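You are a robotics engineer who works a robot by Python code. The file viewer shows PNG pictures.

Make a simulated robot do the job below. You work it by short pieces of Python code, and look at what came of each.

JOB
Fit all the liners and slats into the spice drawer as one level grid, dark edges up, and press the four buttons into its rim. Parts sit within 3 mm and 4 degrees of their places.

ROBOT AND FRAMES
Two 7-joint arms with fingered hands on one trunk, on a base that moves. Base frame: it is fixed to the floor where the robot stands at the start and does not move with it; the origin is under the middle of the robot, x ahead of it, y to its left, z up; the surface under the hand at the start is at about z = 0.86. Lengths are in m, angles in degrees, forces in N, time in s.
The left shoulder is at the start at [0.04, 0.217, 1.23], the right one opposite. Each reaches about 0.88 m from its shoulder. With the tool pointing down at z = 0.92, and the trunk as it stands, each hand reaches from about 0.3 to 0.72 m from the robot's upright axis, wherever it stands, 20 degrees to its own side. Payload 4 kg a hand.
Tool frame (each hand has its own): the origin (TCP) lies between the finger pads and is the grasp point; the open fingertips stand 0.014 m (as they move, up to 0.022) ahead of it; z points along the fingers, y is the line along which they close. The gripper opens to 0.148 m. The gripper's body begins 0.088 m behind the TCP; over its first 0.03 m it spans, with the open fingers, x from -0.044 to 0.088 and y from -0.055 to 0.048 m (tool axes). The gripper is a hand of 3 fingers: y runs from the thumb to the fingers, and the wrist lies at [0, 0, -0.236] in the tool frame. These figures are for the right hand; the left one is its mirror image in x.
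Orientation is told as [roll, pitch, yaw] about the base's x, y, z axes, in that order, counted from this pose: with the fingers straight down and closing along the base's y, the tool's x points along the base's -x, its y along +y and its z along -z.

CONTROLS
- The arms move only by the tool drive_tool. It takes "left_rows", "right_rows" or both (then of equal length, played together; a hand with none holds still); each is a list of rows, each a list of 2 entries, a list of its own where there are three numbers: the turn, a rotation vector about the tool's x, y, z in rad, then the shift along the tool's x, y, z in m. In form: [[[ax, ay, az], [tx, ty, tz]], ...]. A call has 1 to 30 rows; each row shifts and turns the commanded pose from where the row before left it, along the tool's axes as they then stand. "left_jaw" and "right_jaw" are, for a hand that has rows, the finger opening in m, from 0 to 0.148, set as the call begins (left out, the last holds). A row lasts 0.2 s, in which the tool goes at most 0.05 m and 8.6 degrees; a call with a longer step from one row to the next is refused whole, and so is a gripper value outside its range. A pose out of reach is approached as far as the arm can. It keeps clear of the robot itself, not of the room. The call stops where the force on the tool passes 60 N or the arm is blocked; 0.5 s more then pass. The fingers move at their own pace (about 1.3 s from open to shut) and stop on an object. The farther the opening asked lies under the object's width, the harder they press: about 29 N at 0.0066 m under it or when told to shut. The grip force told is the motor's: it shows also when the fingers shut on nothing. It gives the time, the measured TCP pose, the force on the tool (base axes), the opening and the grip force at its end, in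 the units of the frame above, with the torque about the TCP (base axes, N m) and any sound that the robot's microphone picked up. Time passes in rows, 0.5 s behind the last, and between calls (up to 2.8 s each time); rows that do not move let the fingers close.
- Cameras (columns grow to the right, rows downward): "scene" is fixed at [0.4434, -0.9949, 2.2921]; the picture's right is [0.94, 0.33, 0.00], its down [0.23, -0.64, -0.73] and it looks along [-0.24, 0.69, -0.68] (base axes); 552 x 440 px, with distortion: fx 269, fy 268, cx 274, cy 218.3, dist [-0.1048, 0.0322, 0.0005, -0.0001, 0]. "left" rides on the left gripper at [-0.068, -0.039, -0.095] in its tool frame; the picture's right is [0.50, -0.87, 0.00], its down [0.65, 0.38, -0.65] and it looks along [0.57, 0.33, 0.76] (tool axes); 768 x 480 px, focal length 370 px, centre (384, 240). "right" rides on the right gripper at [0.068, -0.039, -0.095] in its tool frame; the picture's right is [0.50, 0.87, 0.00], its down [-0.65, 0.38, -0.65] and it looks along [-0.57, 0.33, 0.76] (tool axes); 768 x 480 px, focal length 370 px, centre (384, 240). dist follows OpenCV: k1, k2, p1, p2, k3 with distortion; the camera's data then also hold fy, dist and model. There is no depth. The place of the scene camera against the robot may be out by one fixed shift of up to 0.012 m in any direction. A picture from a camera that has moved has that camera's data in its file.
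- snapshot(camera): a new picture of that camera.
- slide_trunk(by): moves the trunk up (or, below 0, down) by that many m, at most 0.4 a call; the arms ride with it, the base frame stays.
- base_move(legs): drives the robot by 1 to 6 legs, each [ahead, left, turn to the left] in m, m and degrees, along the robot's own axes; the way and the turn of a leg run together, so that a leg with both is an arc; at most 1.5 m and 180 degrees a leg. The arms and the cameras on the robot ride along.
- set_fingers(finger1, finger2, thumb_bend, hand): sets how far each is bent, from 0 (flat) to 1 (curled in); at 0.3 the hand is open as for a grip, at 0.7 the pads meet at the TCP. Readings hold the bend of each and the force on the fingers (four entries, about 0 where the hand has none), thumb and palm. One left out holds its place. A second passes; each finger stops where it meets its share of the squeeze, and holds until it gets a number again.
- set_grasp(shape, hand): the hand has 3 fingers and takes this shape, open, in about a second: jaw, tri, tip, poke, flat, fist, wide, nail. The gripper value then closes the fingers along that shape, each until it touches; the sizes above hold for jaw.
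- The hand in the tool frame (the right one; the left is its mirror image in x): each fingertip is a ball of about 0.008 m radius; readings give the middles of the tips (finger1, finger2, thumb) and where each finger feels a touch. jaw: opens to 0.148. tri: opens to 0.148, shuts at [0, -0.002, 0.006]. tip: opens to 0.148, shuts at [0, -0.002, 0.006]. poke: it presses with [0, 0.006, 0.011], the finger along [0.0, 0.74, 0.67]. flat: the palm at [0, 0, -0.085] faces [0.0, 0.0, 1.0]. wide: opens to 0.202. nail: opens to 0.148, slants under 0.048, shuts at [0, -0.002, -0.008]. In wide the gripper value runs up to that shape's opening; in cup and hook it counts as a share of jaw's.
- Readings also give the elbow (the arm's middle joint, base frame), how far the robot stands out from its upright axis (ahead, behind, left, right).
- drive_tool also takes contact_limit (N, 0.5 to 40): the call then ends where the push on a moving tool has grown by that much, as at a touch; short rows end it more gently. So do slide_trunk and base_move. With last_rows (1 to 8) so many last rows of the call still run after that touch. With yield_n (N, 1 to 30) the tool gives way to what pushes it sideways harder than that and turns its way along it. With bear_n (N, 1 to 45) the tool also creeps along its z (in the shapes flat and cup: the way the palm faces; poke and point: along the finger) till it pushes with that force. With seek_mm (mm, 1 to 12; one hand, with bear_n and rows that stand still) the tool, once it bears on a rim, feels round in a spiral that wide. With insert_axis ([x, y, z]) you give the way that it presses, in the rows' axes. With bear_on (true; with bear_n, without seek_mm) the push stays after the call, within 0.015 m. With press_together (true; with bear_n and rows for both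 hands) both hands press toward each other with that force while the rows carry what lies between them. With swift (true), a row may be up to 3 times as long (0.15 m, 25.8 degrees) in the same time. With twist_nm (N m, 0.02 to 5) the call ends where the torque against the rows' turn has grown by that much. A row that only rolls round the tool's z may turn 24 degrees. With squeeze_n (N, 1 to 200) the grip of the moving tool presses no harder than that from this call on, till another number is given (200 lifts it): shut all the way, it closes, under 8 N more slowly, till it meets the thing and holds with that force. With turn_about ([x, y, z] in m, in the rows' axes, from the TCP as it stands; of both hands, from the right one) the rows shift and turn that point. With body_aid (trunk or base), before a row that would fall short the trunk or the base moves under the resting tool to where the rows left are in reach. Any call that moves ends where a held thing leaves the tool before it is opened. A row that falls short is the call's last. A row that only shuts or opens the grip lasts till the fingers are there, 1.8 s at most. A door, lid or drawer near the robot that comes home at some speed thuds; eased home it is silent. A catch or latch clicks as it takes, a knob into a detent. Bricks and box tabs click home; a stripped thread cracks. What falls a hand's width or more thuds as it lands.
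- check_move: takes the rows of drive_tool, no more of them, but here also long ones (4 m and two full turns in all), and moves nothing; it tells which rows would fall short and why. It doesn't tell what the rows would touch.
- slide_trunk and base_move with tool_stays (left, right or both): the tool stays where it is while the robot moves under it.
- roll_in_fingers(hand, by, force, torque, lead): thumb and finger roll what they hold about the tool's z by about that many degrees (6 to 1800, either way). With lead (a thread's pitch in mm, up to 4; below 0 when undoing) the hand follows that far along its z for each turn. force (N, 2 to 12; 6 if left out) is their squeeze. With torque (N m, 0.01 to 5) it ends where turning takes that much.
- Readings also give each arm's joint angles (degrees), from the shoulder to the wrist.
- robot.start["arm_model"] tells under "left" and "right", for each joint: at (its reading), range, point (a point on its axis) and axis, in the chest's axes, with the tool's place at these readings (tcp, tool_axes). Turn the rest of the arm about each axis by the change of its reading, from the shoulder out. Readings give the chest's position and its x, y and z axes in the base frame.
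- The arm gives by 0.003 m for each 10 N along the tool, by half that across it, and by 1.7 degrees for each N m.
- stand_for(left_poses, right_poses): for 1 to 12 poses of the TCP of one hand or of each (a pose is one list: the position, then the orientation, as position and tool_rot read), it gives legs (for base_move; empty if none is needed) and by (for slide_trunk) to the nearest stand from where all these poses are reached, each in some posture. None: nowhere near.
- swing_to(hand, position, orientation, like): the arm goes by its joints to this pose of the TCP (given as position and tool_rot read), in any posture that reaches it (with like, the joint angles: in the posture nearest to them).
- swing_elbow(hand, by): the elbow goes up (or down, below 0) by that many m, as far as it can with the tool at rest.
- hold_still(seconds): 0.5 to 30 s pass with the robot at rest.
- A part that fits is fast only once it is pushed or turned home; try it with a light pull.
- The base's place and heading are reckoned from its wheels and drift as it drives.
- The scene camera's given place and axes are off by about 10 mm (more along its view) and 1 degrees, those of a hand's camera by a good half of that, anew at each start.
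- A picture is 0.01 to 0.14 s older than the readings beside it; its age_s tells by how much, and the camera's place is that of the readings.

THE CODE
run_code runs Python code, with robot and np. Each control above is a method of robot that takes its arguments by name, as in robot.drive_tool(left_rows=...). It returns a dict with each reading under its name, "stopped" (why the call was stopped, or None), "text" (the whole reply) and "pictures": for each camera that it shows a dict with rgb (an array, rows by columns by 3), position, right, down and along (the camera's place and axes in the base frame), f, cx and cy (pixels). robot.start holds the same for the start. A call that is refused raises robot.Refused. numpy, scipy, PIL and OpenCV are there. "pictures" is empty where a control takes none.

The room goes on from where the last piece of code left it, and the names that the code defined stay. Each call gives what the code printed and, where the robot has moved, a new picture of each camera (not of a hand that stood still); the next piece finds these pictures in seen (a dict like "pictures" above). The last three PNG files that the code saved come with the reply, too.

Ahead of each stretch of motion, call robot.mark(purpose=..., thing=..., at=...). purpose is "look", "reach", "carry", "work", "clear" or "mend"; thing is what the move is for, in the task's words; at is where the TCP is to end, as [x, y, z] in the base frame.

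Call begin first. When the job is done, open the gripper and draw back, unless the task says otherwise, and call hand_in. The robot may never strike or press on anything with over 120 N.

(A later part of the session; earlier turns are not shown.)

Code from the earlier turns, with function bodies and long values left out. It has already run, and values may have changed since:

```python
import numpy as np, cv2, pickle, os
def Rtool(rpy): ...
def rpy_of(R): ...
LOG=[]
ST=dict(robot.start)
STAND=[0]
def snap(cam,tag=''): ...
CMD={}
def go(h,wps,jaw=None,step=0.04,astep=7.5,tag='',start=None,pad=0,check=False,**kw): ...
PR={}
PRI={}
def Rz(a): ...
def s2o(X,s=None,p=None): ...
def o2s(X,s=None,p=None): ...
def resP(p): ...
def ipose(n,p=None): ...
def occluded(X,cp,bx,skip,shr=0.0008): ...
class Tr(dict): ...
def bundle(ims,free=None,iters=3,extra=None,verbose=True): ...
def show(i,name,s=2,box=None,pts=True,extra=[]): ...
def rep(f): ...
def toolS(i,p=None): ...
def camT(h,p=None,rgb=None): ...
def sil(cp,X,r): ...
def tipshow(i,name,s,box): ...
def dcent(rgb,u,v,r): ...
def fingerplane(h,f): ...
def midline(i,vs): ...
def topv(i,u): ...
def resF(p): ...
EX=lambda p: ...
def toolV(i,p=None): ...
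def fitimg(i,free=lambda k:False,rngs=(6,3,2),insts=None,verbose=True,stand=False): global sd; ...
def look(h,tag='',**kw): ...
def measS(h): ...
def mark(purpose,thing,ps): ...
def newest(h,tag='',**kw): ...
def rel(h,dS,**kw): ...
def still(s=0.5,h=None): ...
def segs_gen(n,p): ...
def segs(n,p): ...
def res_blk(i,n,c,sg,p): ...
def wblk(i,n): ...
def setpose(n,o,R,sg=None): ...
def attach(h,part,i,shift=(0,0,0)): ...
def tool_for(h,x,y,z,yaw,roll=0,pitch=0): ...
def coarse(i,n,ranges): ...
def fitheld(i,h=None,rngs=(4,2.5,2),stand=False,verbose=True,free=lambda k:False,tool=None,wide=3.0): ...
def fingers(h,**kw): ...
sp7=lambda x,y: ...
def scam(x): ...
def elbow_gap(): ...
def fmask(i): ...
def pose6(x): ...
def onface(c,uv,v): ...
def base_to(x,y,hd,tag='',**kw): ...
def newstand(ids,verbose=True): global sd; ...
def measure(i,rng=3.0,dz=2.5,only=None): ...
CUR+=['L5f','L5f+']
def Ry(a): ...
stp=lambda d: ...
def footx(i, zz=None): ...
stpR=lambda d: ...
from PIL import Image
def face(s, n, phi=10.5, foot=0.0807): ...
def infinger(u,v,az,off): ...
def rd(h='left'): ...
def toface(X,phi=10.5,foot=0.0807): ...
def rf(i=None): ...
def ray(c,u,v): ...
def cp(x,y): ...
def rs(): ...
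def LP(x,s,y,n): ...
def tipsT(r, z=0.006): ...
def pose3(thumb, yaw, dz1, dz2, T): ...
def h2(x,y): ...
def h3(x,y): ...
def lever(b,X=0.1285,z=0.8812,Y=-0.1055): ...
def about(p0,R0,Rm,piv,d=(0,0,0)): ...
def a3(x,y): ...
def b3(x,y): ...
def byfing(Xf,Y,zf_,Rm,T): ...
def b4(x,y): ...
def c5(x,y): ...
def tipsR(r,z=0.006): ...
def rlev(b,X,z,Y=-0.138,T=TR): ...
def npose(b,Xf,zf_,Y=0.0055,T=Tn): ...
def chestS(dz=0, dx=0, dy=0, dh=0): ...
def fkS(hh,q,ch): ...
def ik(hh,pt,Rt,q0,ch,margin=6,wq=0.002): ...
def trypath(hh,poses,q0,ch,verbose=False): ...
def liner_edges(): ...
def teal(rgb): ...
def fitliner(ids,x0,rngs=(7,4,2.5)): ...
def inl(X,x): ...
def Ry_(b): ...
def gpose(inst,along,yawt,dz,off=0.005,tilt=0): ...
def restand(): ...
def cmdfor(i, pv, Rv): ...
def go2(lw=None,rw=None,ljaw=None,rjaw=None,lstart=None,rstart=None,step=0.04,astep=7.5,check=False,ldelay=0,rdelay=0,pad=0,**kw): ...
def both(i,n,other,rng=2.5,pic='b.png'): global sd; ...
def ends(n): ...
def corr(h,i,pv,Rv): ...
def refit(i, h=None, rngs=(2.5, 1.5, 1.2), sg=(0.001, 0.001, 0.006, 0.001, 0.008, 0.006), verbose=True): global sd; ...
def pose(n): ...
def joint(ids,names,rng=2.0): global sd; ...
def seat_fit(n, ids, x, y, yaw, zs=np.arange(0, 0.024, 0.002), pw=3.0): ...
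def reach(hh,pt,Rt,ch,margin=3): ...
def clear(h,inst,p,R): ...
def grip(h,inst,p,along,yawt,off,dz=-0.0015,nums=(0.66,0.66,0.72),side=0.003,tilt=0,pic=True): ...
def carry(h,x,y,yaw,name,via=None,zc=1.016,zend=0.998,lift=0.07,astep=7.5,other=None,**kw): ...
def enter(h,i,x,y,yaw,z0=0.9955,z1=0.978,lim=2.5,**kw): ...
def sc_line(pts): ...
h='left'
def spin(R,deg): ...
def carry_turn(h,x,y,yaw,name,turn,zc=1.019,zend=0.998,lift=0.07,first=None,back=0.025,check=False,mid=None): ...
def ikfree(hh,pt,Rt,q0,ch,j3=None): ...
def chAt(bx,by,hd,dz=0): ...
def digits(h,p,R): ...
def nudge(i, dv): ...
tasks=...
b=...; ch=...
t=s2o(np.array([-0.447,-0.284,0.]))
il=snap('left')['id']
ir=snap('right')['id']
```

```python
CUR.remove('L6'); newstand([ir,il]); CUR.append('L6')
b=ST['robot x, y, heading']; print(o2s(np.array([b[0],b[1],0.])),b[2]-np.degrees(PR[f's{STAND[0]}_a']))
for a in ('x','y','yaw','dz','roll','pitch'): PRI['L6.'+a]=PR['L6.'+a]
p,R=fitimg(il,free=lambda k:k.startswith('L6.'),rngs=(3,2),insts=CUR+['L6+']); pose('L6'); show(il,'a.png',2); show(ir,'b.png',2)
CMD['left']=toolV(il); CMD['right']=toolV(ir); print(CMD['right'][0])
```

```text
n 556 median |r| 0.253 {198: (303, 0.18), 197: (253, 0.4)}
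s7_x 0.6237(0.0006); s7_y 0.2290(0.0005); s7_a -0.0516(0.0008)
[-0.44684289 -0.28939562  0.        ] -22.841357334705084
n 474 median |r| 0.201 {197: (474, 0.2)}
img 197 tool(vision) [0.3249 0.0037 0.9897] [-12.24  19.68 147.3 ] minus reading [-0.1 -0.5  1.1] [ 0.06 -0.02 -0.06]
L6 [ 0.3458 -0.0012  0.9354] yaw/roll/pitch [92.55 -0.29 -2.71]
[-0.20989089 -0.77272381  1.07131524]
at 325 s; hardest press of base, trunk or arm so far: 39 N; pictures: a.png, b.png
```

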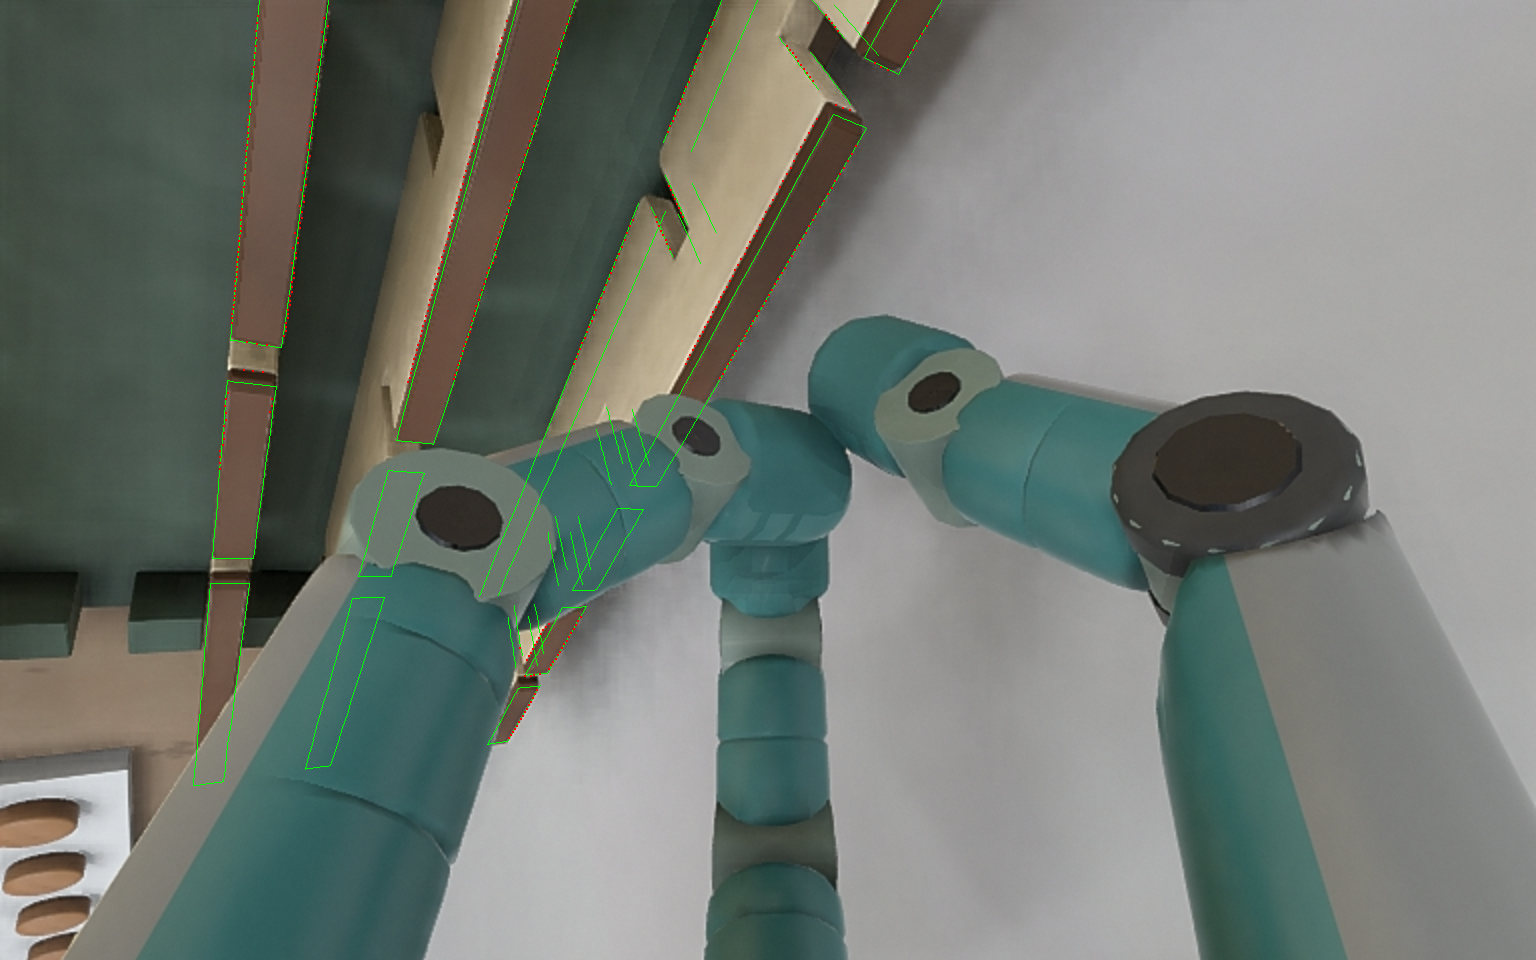

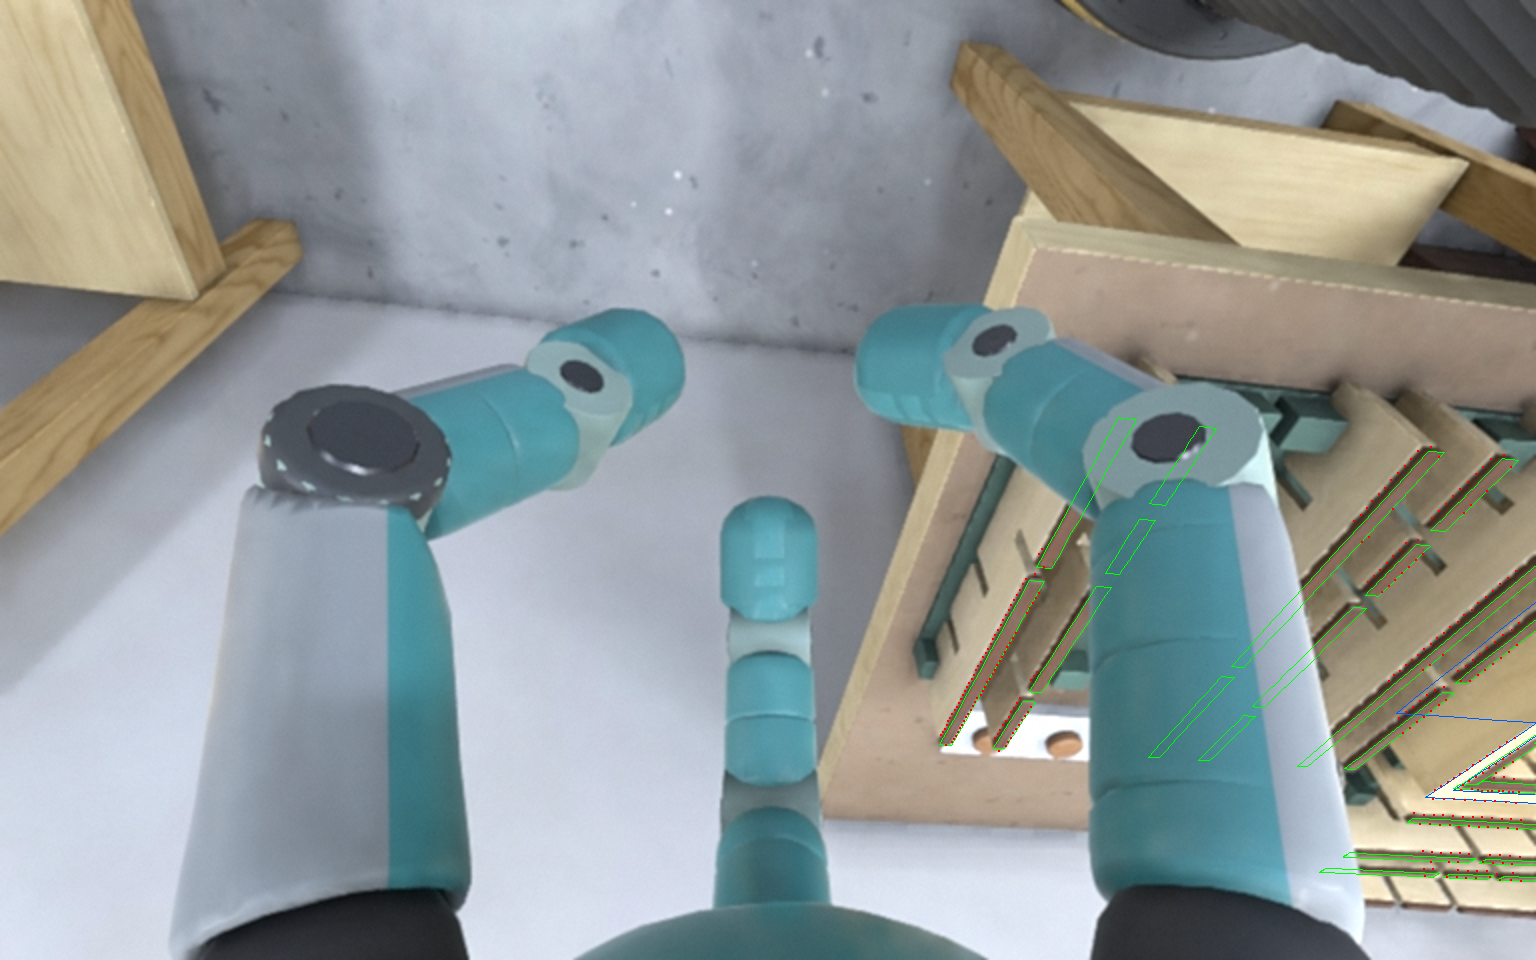

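```python
o,Q=ipose('L6'); F_=Q@Rz(-np.pi/2)   # slat frame with x toward the wall
Rg=F_@Ry(-10.5)@Rtool([0,0,150]); pg=o+F_@np.array([-0.0003,0,-0.0044]); print(pg,rpy_of(Rg))
mark('reach','long slat',pg)
wps=[(np.array([0.338,0.0,0.975]),F_@Ry(-13)@Rtool([0,0,150]),0.008),(pg+[-0.002,0,0.03],Rg,0.008)]
r=go(h,wps,start=CMD[h],astep=3,check=True)
r=go(h,wps,start=CMD[h],astep=3,jaw=0.034,pad=1)
i,p,R=look(h,free=lambda k:k.startswith('L6.'),rngs=(8,4,2),insts=CUR+['L6+']); show(i,'a.png',2); pose('L6'); rd(h); print(CMD[h][0]-p); clear(h,'L6',p,R); print(np.round(digits(h,p,R),4))
```

```text
[ 0.34556134 -0.00097262  0.93095452] [ -7.80543025   7.94768949 151.75802389]
6 every row is in reach
left fingertips at the last pose, as now bent (base frame): [[0.971, 0.207, 0.966], [0.975, 0.195, 0.956], [0.976, 0.222, 0.957]]
t 327.7 left [0.966, 0.207, 0.9617] [-8.0, 7.9, 148.7] F [0.7, 0.3, -0.4] T [0.0, -0.01, 0.0] w 0.0341 gf 0.1 q [92.5, 47.1, -96.3, 38.3, -119.7, 94.2, 48.5] chest z 1.1914 stopped: None
    left joints allow a turn about the tool's z of: [220.0, -130.0]
    hardest press of base, trunk or arm so far: 39 N
    stops so far: 4
n 601 median |r| 0.184 {199: (601, 0.18)}
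img 199 tool(vision) [ 0.3436 -0.0028  0.9624] [ -8.08   7.84 151.72] minus reading [0.6 1.5 0.7] [-0.08 -0.06  0.06]
L6 [ 3.463e-01 -3.000e-04  9.354e-01] yaw/roll/pitch [ 9.248e+01  2.000e-02 -2.430e+00]
tips [[-0.0222, 0.0131, 0.0061], [0.0219, 0.0129, 0.0059], [-0.0004, -0.0253, 0.0061]] w 0.0341 ff [0.0, 0.0, 0.0, 0.1, 0.0, 0.1] bend [0.61, 0.61, 0.61]
[-3.59859735e-05  1.86410266e-03 -1.49269575e-03]
  tip along -1.4  gap 15.1  height 16.3
  tip along -23.3  gap -1.3  height 23.4
  tip along 20.9  gap -1.5  height 23.6
[[[ 0.3194 -0.0036  0.9516]
  [ 0.3039 -0.0049  0.9682]
  [ 0.2829 -0.0071  0.9928]]

 [[ 0.358  -0.0241  0.9579]
  [ 0.3611 -0.0356  0.9772]
  [ 0.3645 -0.0509  1.0055]]

 [[ 0.3558  0.02    0.9599]
  [ 0.3582  0.0295  0.9806]
  [ 0.3603  0.0421  1.0104]]]
at 328 s; hardest press of base, trunk or arm so far: 39 N; pictures: scene, left, a.png
```

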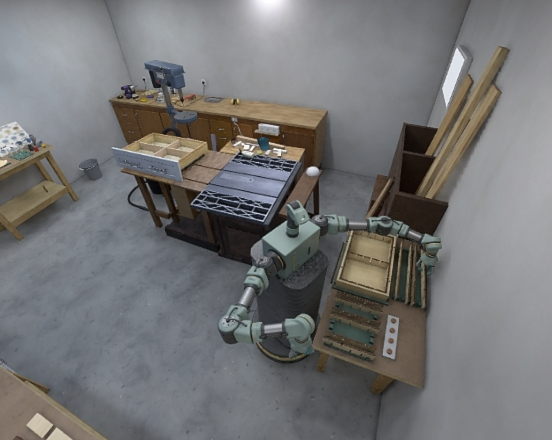

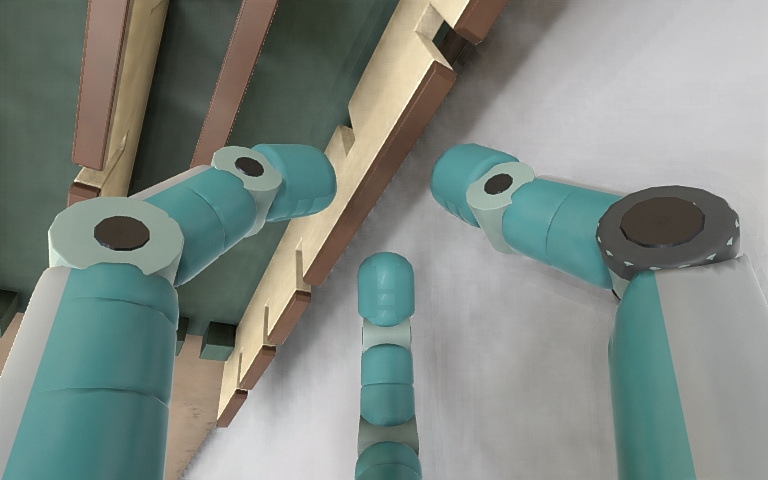

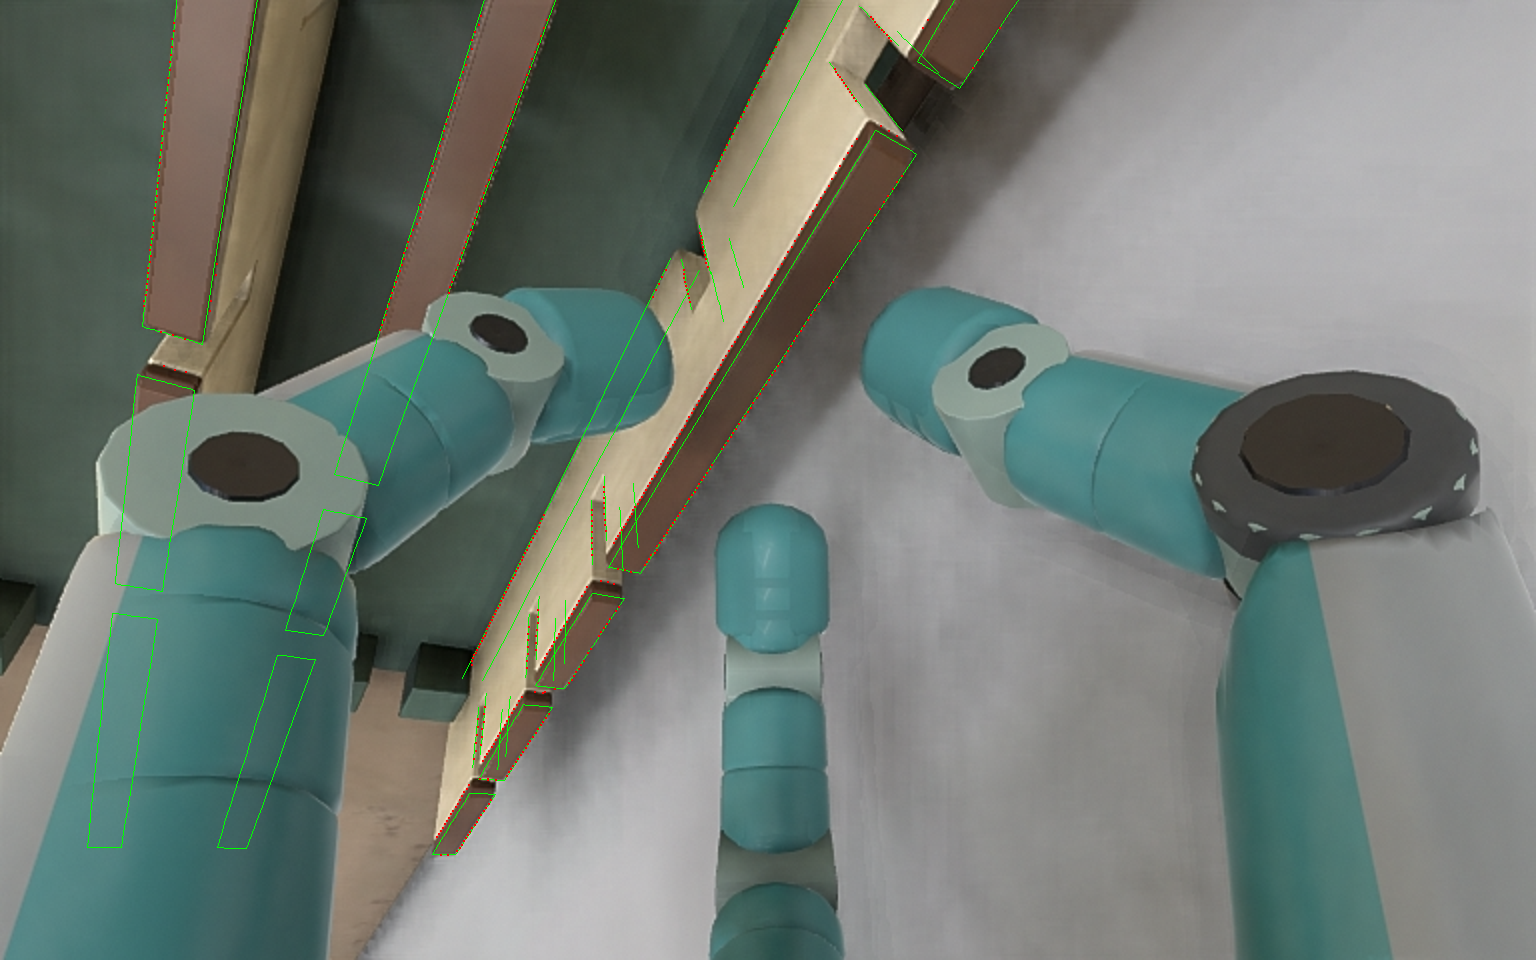

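```python
p0,R0=CMD[h]
r=go(h,[(p0+[0.0028,0.0012,-0.008],R0,0.005),(p0+[0.0028,0.002,-0.027],R0,0.005),(p0+[0.0008,0.0022,-0.032],R0,0.003)],start=CMD[h],contact_limit=4); rd(h)
i,p,R=look(h,free=lambda k:k.startswith('L6.'),rngs=(12,8,4,2),insts=CUR+['L6+']); pose('L6'); clear(h,'L6',p,R)
if not r['stopped']:
    r=fingers(h,finger1=0.75,finger2=0.625,thumb_bend=0.625)
    e=snap(h); i=e['id']; p,R=fitimg(i,insts=[c for c in CUR if c!='L6'],rngs=(14,8,3,2))
    attach(h,'L6',i,shift=(0.002,0,0)); n=fitheld(i,wide=2); show(i,'a.png',2); p,R=toolV(i); clear(h,n,p,R)
```

```text
t 329.8 left [0.968, 0.2097, 0.9278] [-8.0, 7.9, 148.7] F [-0.2, -0.1, -0.5] T [0.02, 0.01, 0.01] w 0.0341 gf 0.1 q [88.4, 46.3, -94.7, 35.9, -118.2, 90.2, 48.8] chest z 1.1914 stopped: None
    left joints allow a turn about the tool's z of: [220.0, -130.0]
    hardest press of base, trunk or arm so far: 39 N
    stops so far: 4
tips [[-0.0222, 0.0131, 0.0061], [0.0219, 0.0129, 0.0059], [-0.0004, -0.0253, 0.0061]] w 0.0341 ff [0.2, 0.0, 0.1, 0.0, 0.1, 0.0] bend [0.61, 0.61, 0.61]
n 619 median |r| 0.215 {200: (619, 0.21)}
img 200 tool(vision) [ 0.3472 -0.0026  0.9318] [ -8.01   7.97 151.77] minus reading [ 2.3 -1.   4. ] [-0.01  0.07  0.11]
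L6 [ 0.3478 -0.0026  0.9381] yaw/roll/pitch [92.56 -0.13 -2.51]
  tip along -0.4  gap 12.9  height -17.2
  tip along -22.3  gap 0.9  height -9.9
  tip along 21.9  gap 0.7  height -9.9
t 331.1 left [0.9676, 0.2102, 0.9277] [-8.0, 7.8, 148.7] F [0.0, 0.9, 0.1] T [0.03, 0.03, -0.04] w 0.0125 gf 10.7 q [88.4, 46.3, -94.8, 35.8, -118.2, 90.2, 48.7] chest z 1.1914 stopped: None
    hardest press of base, trunk or arm so far: 39 N
    stops so far: 4
   tips [[-0.0063, 0.0037, 0.0035], [0.0209, 0.011, 0.0056], [0.0, -0.022, 0.006]] ff [10.7, 3.6, 0.1, 0.0, 6.5, 0.0] bend [0.71, 0.62, 0.62] [[-0.0021, 0.0009, 0.005], [0.016, 0.0156, 0.0049], [-0.0053, -0.0208, 0.0023]]
n 167 median |r| 0.289 {201: (167, 0.29)}
img 201 tool(vision) [ 3.448e-01 -4.000e-04  9.286e-01] [ -7.99   7.77 151.68] minus reading [0.4 0.6 0.9] [ 0.01 -0.03  0.02]
  coarse 0.29 (array([-0.5, -1.6]), 0.001) 0.36 [0.2 0.6] [ 0.0004 -0.002  -0.002 ]
n 553 median |r| 0.163 {201: (553, 0.16)}
img 201 tool(vision) [3.451e-01 1.000e-04 9.292e-01] [ -8.07   7.77 151.64] minus reading [0.6 1.2 1.5] [-0.07 -0.03 -0.02]
  held L6h201 at [ 3.479e-01 -1.000e-04  9.358e-01] yaw/roll/pitch [ 9.217e+01  2.000e-02 -2.680e+00] sd [0.11, 0.19, 0.2, 0.06, 0.12, 0.1] in tool [ 0.0035 -0.0021 -0.0059] n [222, 151]
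  tip along -0.1  gap -2.5  height -11.4
  tip along -19.9  gap -1.2  height -9.9
  tip along 19.1  gap -2.9  height -10.3
at 331 s; hardest press of base, trunk or arm so far: 39 N; pictures: scene, left, a.png
```

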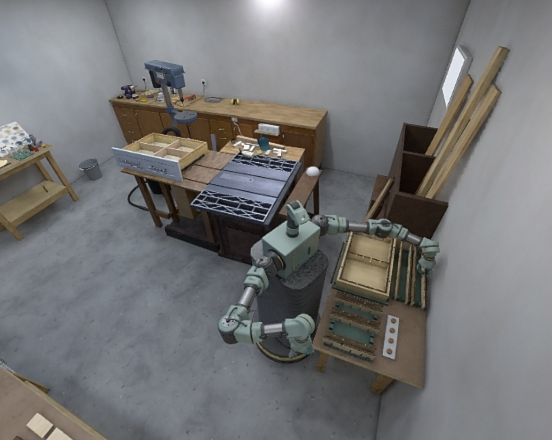

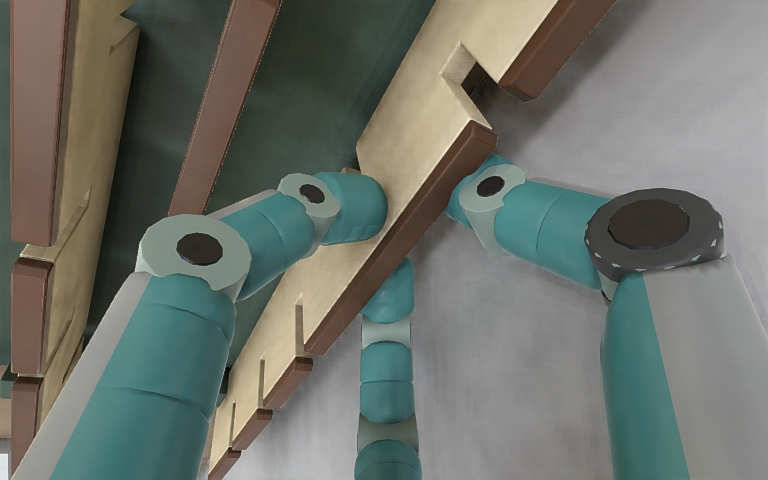

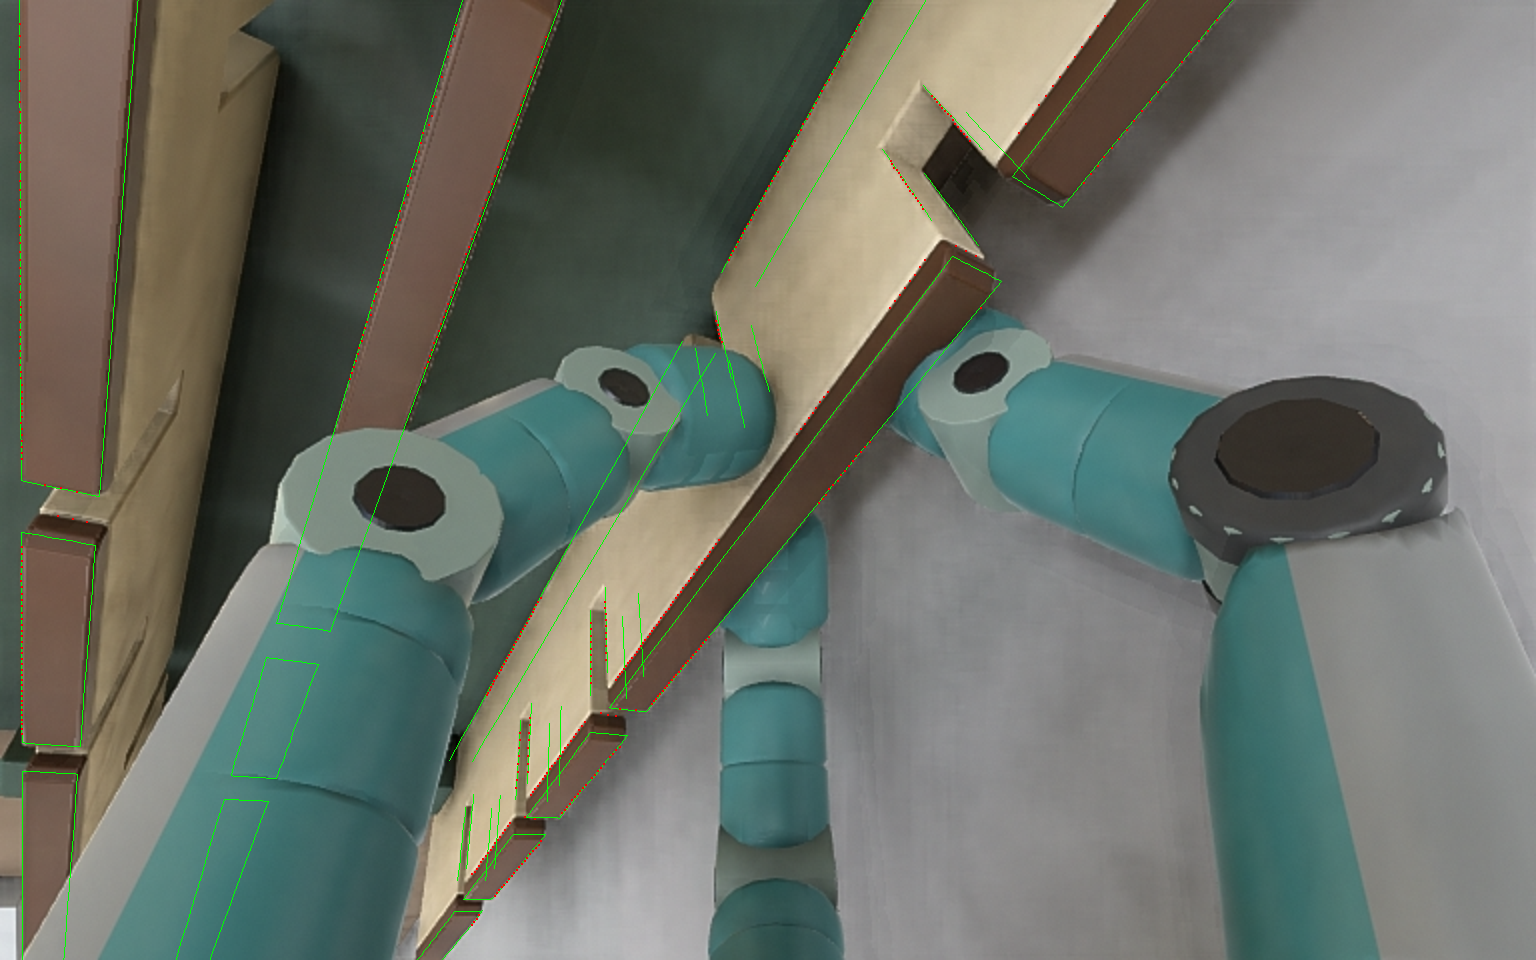

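```python
r=fingers(h,finger1=0.76,finger2=0.645,thumb_bend=0.638)
e=snap(h); i=e['id']; n=fitheld(i,wide=2); show(i,'a.png',2); p,R=toolV(i); clear(h,n,p,R)
```

```text
t 332.1 left [0.9679, 0.2098, 0.9273] [-8.0, 7.9, 148.6] F [0.0, -0.1, 0.3] T [0.01, 0.01, -0.03] w 0.0107 gf 12.7 q [88.3, 46.3, -94.7, 35.9, -118.2, 90.2, 48.7] chest z 1.1914 stopped: None
    hardest press of base, trunk or arm so far: 39 N
    stops so far: 4
   tips [[-0.0072, 0.0046, 0.0025], [0.0146, 0.0066, 0.0061], [-0.0002, -0.0199, 0.0058]] ff [12.9, 5.6, 0.0, 0.0, 7.0, 0.1] bend [0.71, 0.65, 0.64] [[-0.0023, 0.0029, 0.0042], [0.0106, 0.0109, 0.0049], [-0.0054, -0.0172, 0.0048]]
  coarse 0.53 (array([0. , 0.4]), 0.001) 0.56 [ 0.  -0.3] [ 0.     0.    -0.001]
n 531 median |r| 0.143 {202: (531, 0.14)}
img 202 tool(vision) [ 3.450e-01 -8.000e-04  9.281e-01] [ -7.97   7.79 151.73] minus reading [0.3 0.7 0.8] [ 0.03 -0.11  0.18]
  held L6h202 at [ 0.3466 -0.0019  0.9349] yaw/roll/pitch [92.34 -0.66 -2.6 ] sd [0.09, 0.2, 0.19, 0.06, 0.12, 0.09] in tool [ 0.0028 -0.0006 -0.0064] n [225, 155]
  tip along 0.5  gap -2.4  height -10.8
  tip along -12.1  gap -3.2  height -11.3
  tip along 18.3  gap -2.9  height -10.7
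at 332 s; hardest press of base, trunk or arm so far: 39 N; pictures: scene, a.png
```

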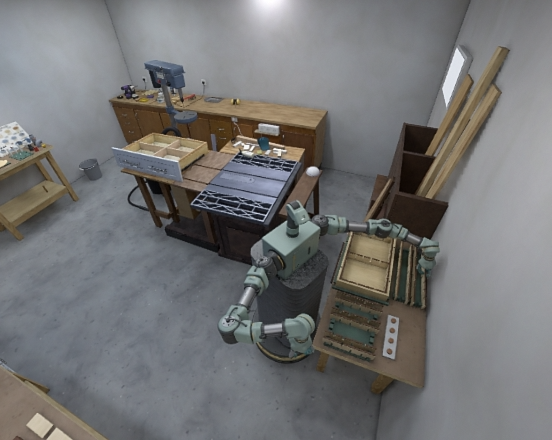

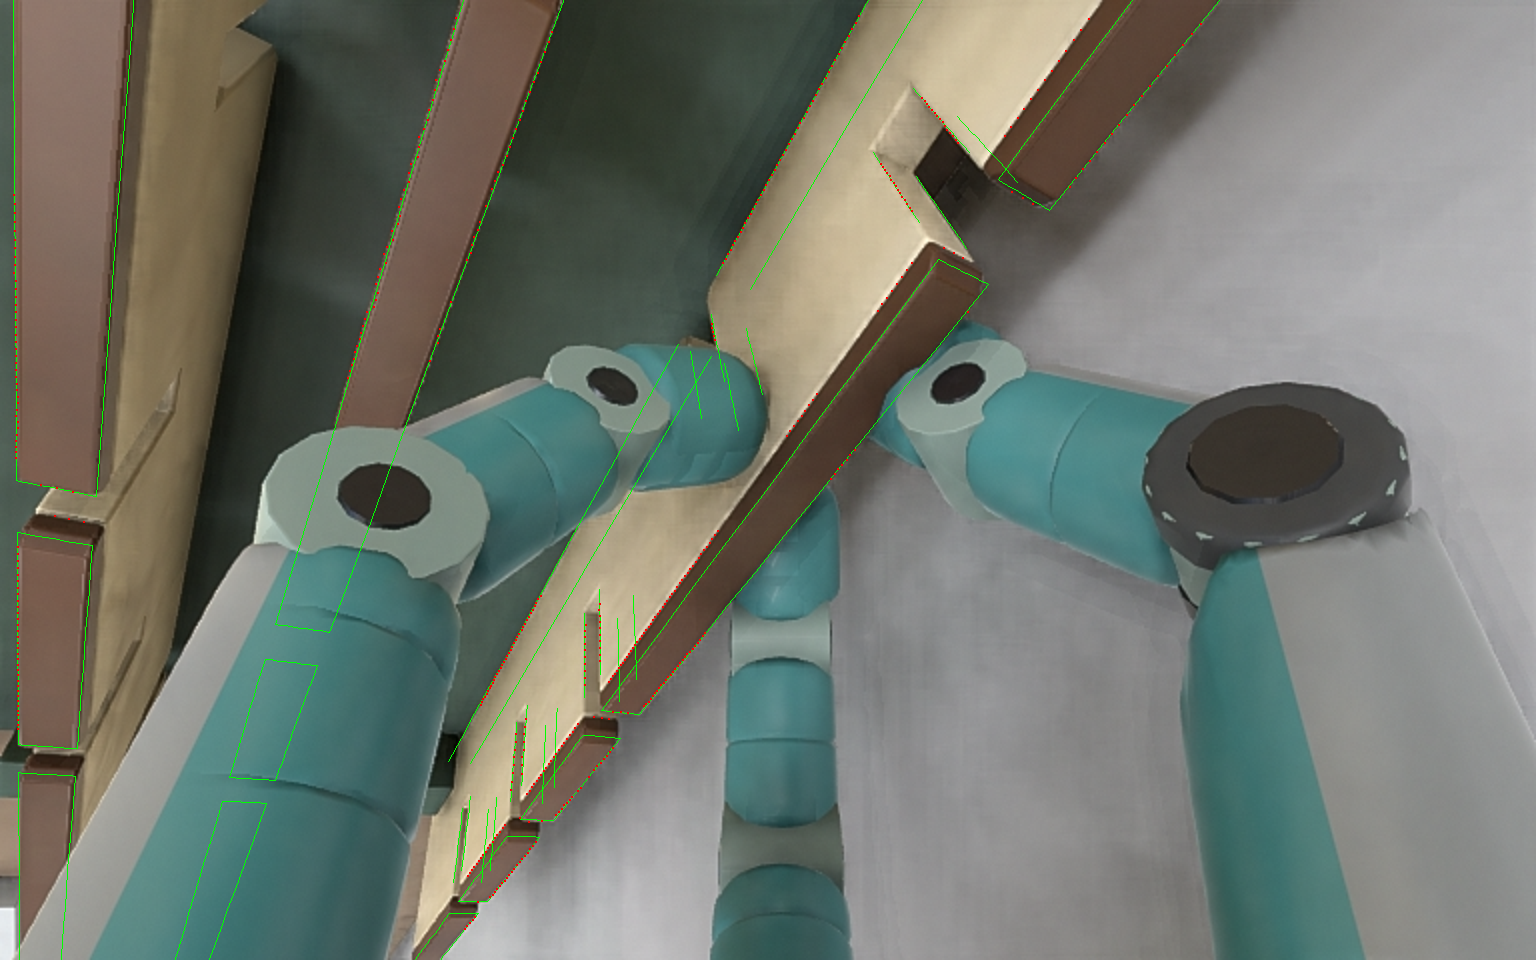

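```python
p0,R0=CMD[h]
mark('carry','long slat',[0.016,0.0,0.95])
pa,Ra=corr(h,i,*tool_for(h,0.343,-0.001,0.975,91.8,pitch=-1.2)); pb,Rb=corr(h,i,*tool_for(h,0.325,-0.001,1.012,90.5))
r=go(h,[(p0+[0,0,0.006],R0,0.003),(p0+[0,0,0.024],R0,0.006),(pa,Ra,0.009),(pb,Rb,0.014)],start=CMD[h]); rd(h)
e=snap(h); i=e['id']; n=fitheld(i); show(i,'a.png',2); p,R=toolV(i); clear(h,n,p,R); ends(n)
```

```text
t 334.6 left [0.9481, 0.2123, 1.0056] [-5.2, 8.7, 147.6] F [-0.6, 0.0, -1.0] T [-0.01, -0.02, 0.01] w 0.0145 gf 11.8 q [98.3, 52.3, -97.1, 46.5, -119.9, 100.1, 47.0] chest z 1.1914 stopped: None
    left joints allow a turn about the tool's z of: [220.0, -130.0]
    hardest press of base, trunk or arm so far: 39 N
    stops so far: 4
tips [[-0.0084, 0.007, 0.0032], [0.016, 0.0167, 0.008], [-0.0001, -0.0211, 0.007]] w 0.0145 ff [12.2, 6.6, 0.0, 0.0, 5.8, 0.0] bend [0.7, 0.61, 0.64]
left_touch: [[-0.0029, 0.0054, 0.0039], [0.0107, 0.0186, 0.0071], [-0.005, -0.0218, 0.0032]]
  coarse 0.28 (array([-3., -3.]), 0.001) 0.45 [-0.2  0. ] [ 0.    -0.001 -0.001]
n 659 median |r| 0.192 {203: (659, 0.19)}
img 203 tool(vision) [3.2400e-01 8.0000e-04 1.0068e+00] [ -5.12   8.66 150.47] minus reading [-0.8  0.7  1.2] [ 0.08 -0.04 -0.08]
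  held L6h203 at [ 0.3238 -0.0015  1.0134] yaw/roll/pitch [84.79  0.3   0.84] sd [0.16, 0.21, 0.26, 0.07, 0.13, 0.1] in tool [ 0.0019  0.0015 -0.0065] n [200, 99]
  tip along -0.5  gap -2.1  height -11.7
  tip along -19.1  gap -2.7  height -13.7
  tip along 21.9  gap -2.3  height -11.2
bottom ends [ 0.3025 -0.2325  0.9568] [0.3444 0.2277 0.95  ]
at 335 s; hardest press of base, trunk or arm so far: 39 N; pictures: scene, left, a.png
```

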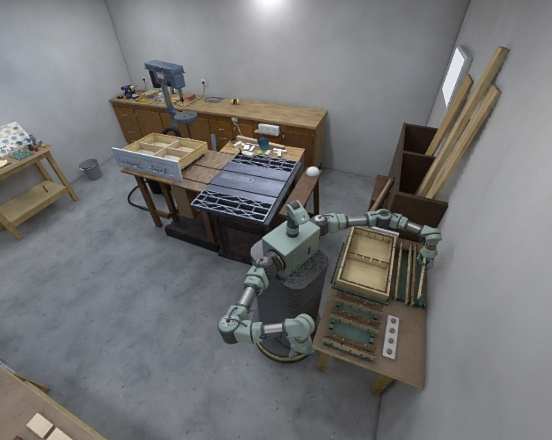

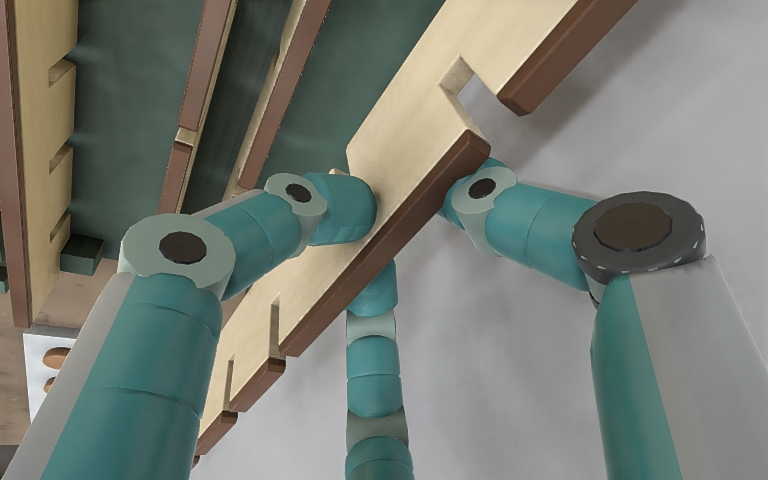

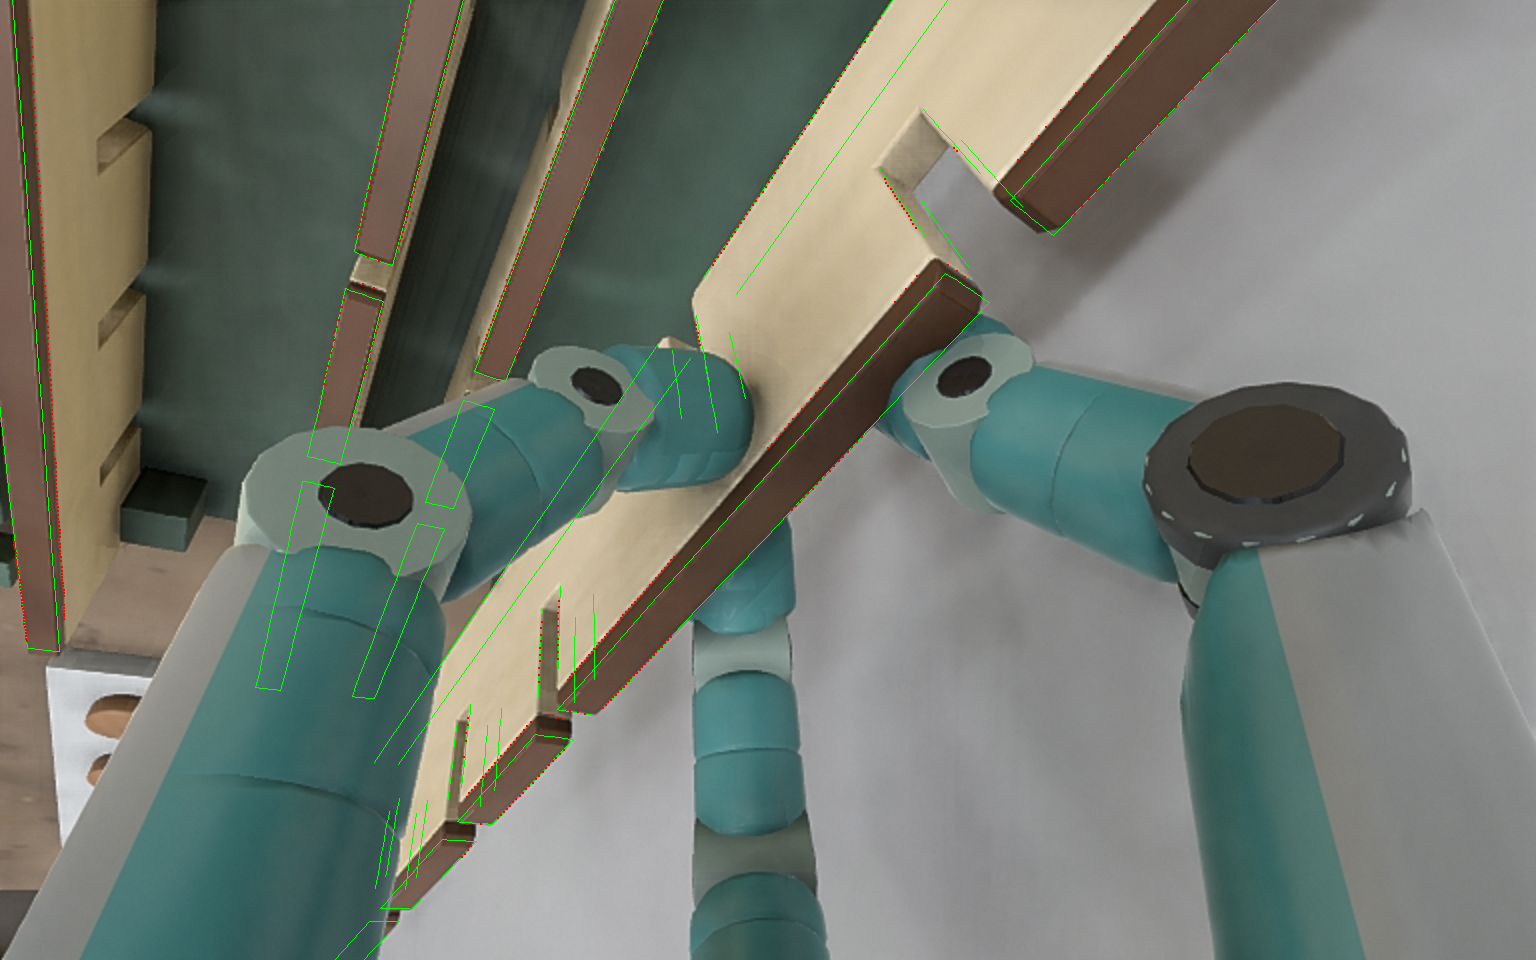

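```python
p0,R0=CMD[h]
pa,Ra=corr(h,i,*tool_for(h,0.28,0.0,1.014,87.5)); pb,Rb=corr(h,i,*tool_for(h,0.045,0.0,1.012,90)); pc,Rc=corr(h,i,*tool_for(h,0.021,0.0,1.007,90)); pd,Rd=corr(h,i,*tool_for(h,0.0163,0.0002,1.001,90))
wps=[(pa,Ra,0.018),(pb,Rb,0.03),(pc,Rc,0.015),(pd,Rd,0.008)]
r=go(h,wps+[(pd+[0,0,-0.05],Rd)],start=CMD[h],check=True)
if 'every row' in r['text']:
    r=go(h,wps,start=CMD[h]); rd(h); print(elbow_gap())
    e=snap(h); i=e['id']; n=fitheld(i); show(i,'a.png',2); p,R=toolV(i); clear(h,n,p,R); ends(n)
```

```text
16 every row is in reach
left fingertips at the last pose, as now bent (base frame): [[0.63, 0.226, 0.938], [0.647, 0.207, 0.935], [0.65, 0.248, 0.938]]
t 338.7 left [0.6382, 0.2303, 0.9916] [-6.0, 8.7, 152.4] F [0.1, 0.3, -0.3] T [0.01, -0.02, -0.03] w 0.0141 gf 12.1 q [101.2, 93.2, -93.1, 134.6, -132.7, 114.1, 91.7] chest z 1.1916 stopped: None
    left joints allow a turn about the tool's z of: [260.0, -80.0]
    hardest press of base, trunk or arm so far: 39 N
    stops so far: 4
tips [[-0.0084, 0.007, 0.0032], [0.016, 0.0167, 0.008], [-0.0001, -0.0211, 0.007]] w 0.0141 ff [12.3, 6.5, 0.0, 0.0, 5.9, 0.0] bend [0.7, 0.61, 0.64]
left_touch: [[-0.0041, 0.0051, 0.0041], [0.011, 0.0189, 0.0069], [-0.0045, -0.02, 0.003]]
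0.255
  coarse 0.56 (array([-0.25, -0.2 ]), 0.0005) 0.57 [0.2 0. ] [-0.0004  0.      0.    ]
n 1355 median |r| 0.266 {204: (1355, 0.27)}
img 204 tool(vision) [0.016  0.0028 0.9915] [ -6.07   8.63 155.19] minus reading [ 1.5  0.8 -0.1] [-0.07 -0.07 -0.17]
  held L6h204 at [1.58e-02 2.00e-04 9.98e-01] yaw/roll/pitch [89.47 -0.52 -0.21] sd [0.13, 0.07, 0.16, 0.07, 0.11, 0.09] in tool [ 0.0019  0.0017 -0.0064] n [187, 98]
  tip along -0.4  gap -2.2  height -11.5
  tip along -19.0  gap -2.6  height -13.7
  tip along 22.1  gap -2.4  height -11.3
bottom ends [ 0.0142 -0.2306  0.9371] [0.0185 0.2315 0.9388]
at 339 s; hardest press of base, trunk or arm so far: 39 N; pictures: scene, left, a.png
```

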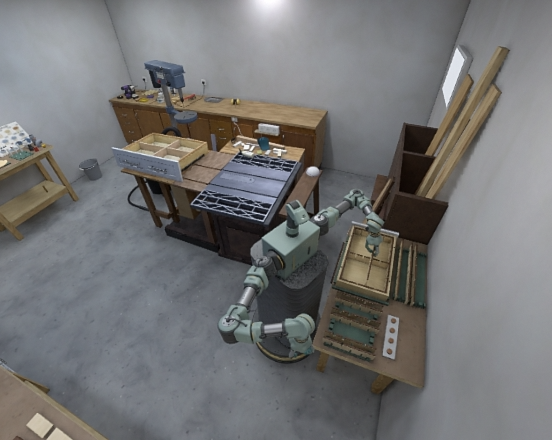

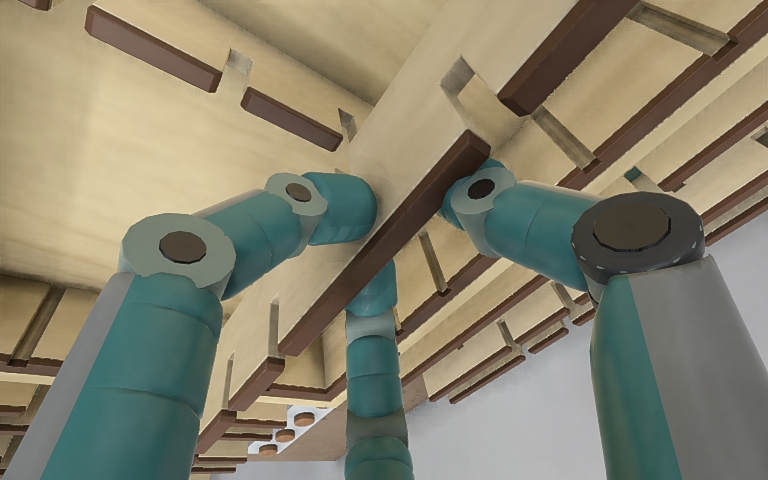

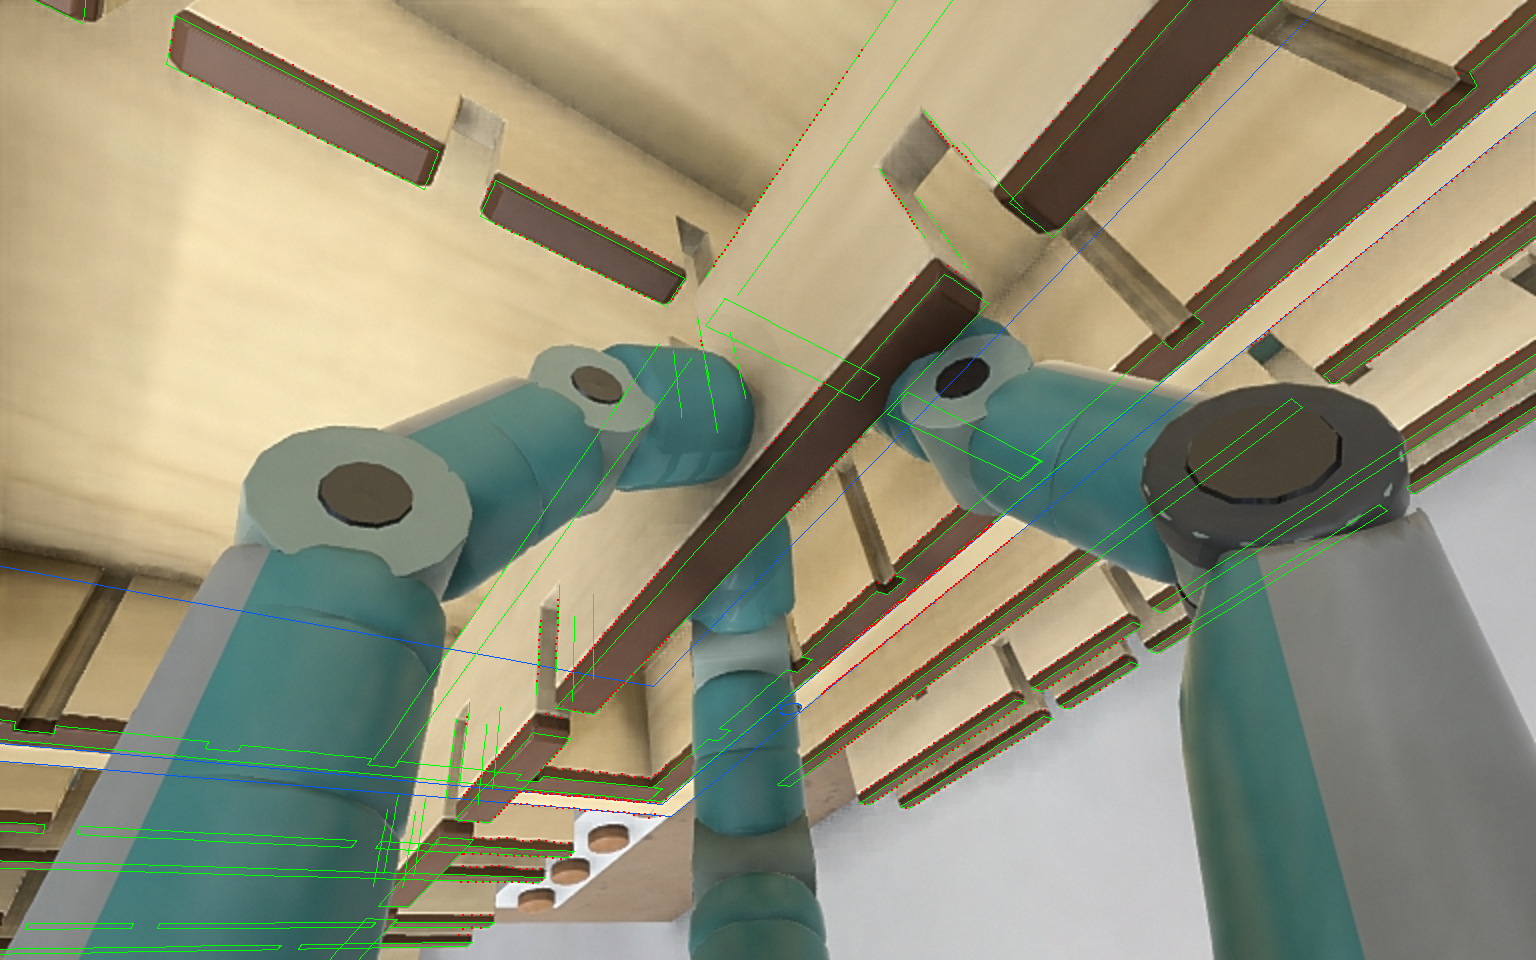

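```python
i,n,r=enter(h,i,0.0163,0.0002,90.03,z0=0.996,z1=0.980,lim=2.5)
```

```text
t 340.7 left [0.6401, 0.2302, 0.9738] [-5.5, 8.3, 152.9] F [0.8, -0.4, -3.1] T [0.0, 0.0, 0.0] w 0.0141 gf 12.7 q [98.9, 93.1, -95.0, 134.2, -132.8, 110.0, 94.5] chest z 1.1916 stopped: None
    left joints allow a turn about the tool's z of: [260.0, -70.0]
    hardest press of base, trunk or arm so far: 39 N
    stops so far: 4
tips [[-0.0084, 0.007, 0.0032], [0.016, 0.0167, 0.008], [-0.0001, -0.0211, 0.007]] w 0.0141 ff [12.4, 6.5, 0.1, 0.0, 5.9, 0.0] bend [0.7, 0.61, 0.64]
left_touch: [[-0.0041, 0.0056, 0.0037], [0.0112, 0.019, 0.0074], [-0.0049, -0.0203, 0.0033]]
n 1308 median |r| 0.241 {205: (1308, 0.24)}
img 205 tool(vision) [0.0174 0.002  0.9741] [ -5.66   8.22 155.82] minus reading [1.1 0.  0.3] [-0.16 -0.08 -0.04]
  held L6h205 at [ 1.720e-02 -5.000e-04  9.806e-01] yaw/roll/pitch [ 9.003e+01 -6.000e-02 -6.000e-02] in tool [ 0.0018  0.0018 -0.0065] n [188, 93]
bottom ends [ 0.0174 -0.2316  0.9203] [0.0172 0.2306 0.9208]
at 341 s; hardest press of base, trunk or arm so far: 39 N; pictures: scene, left, a.png
```

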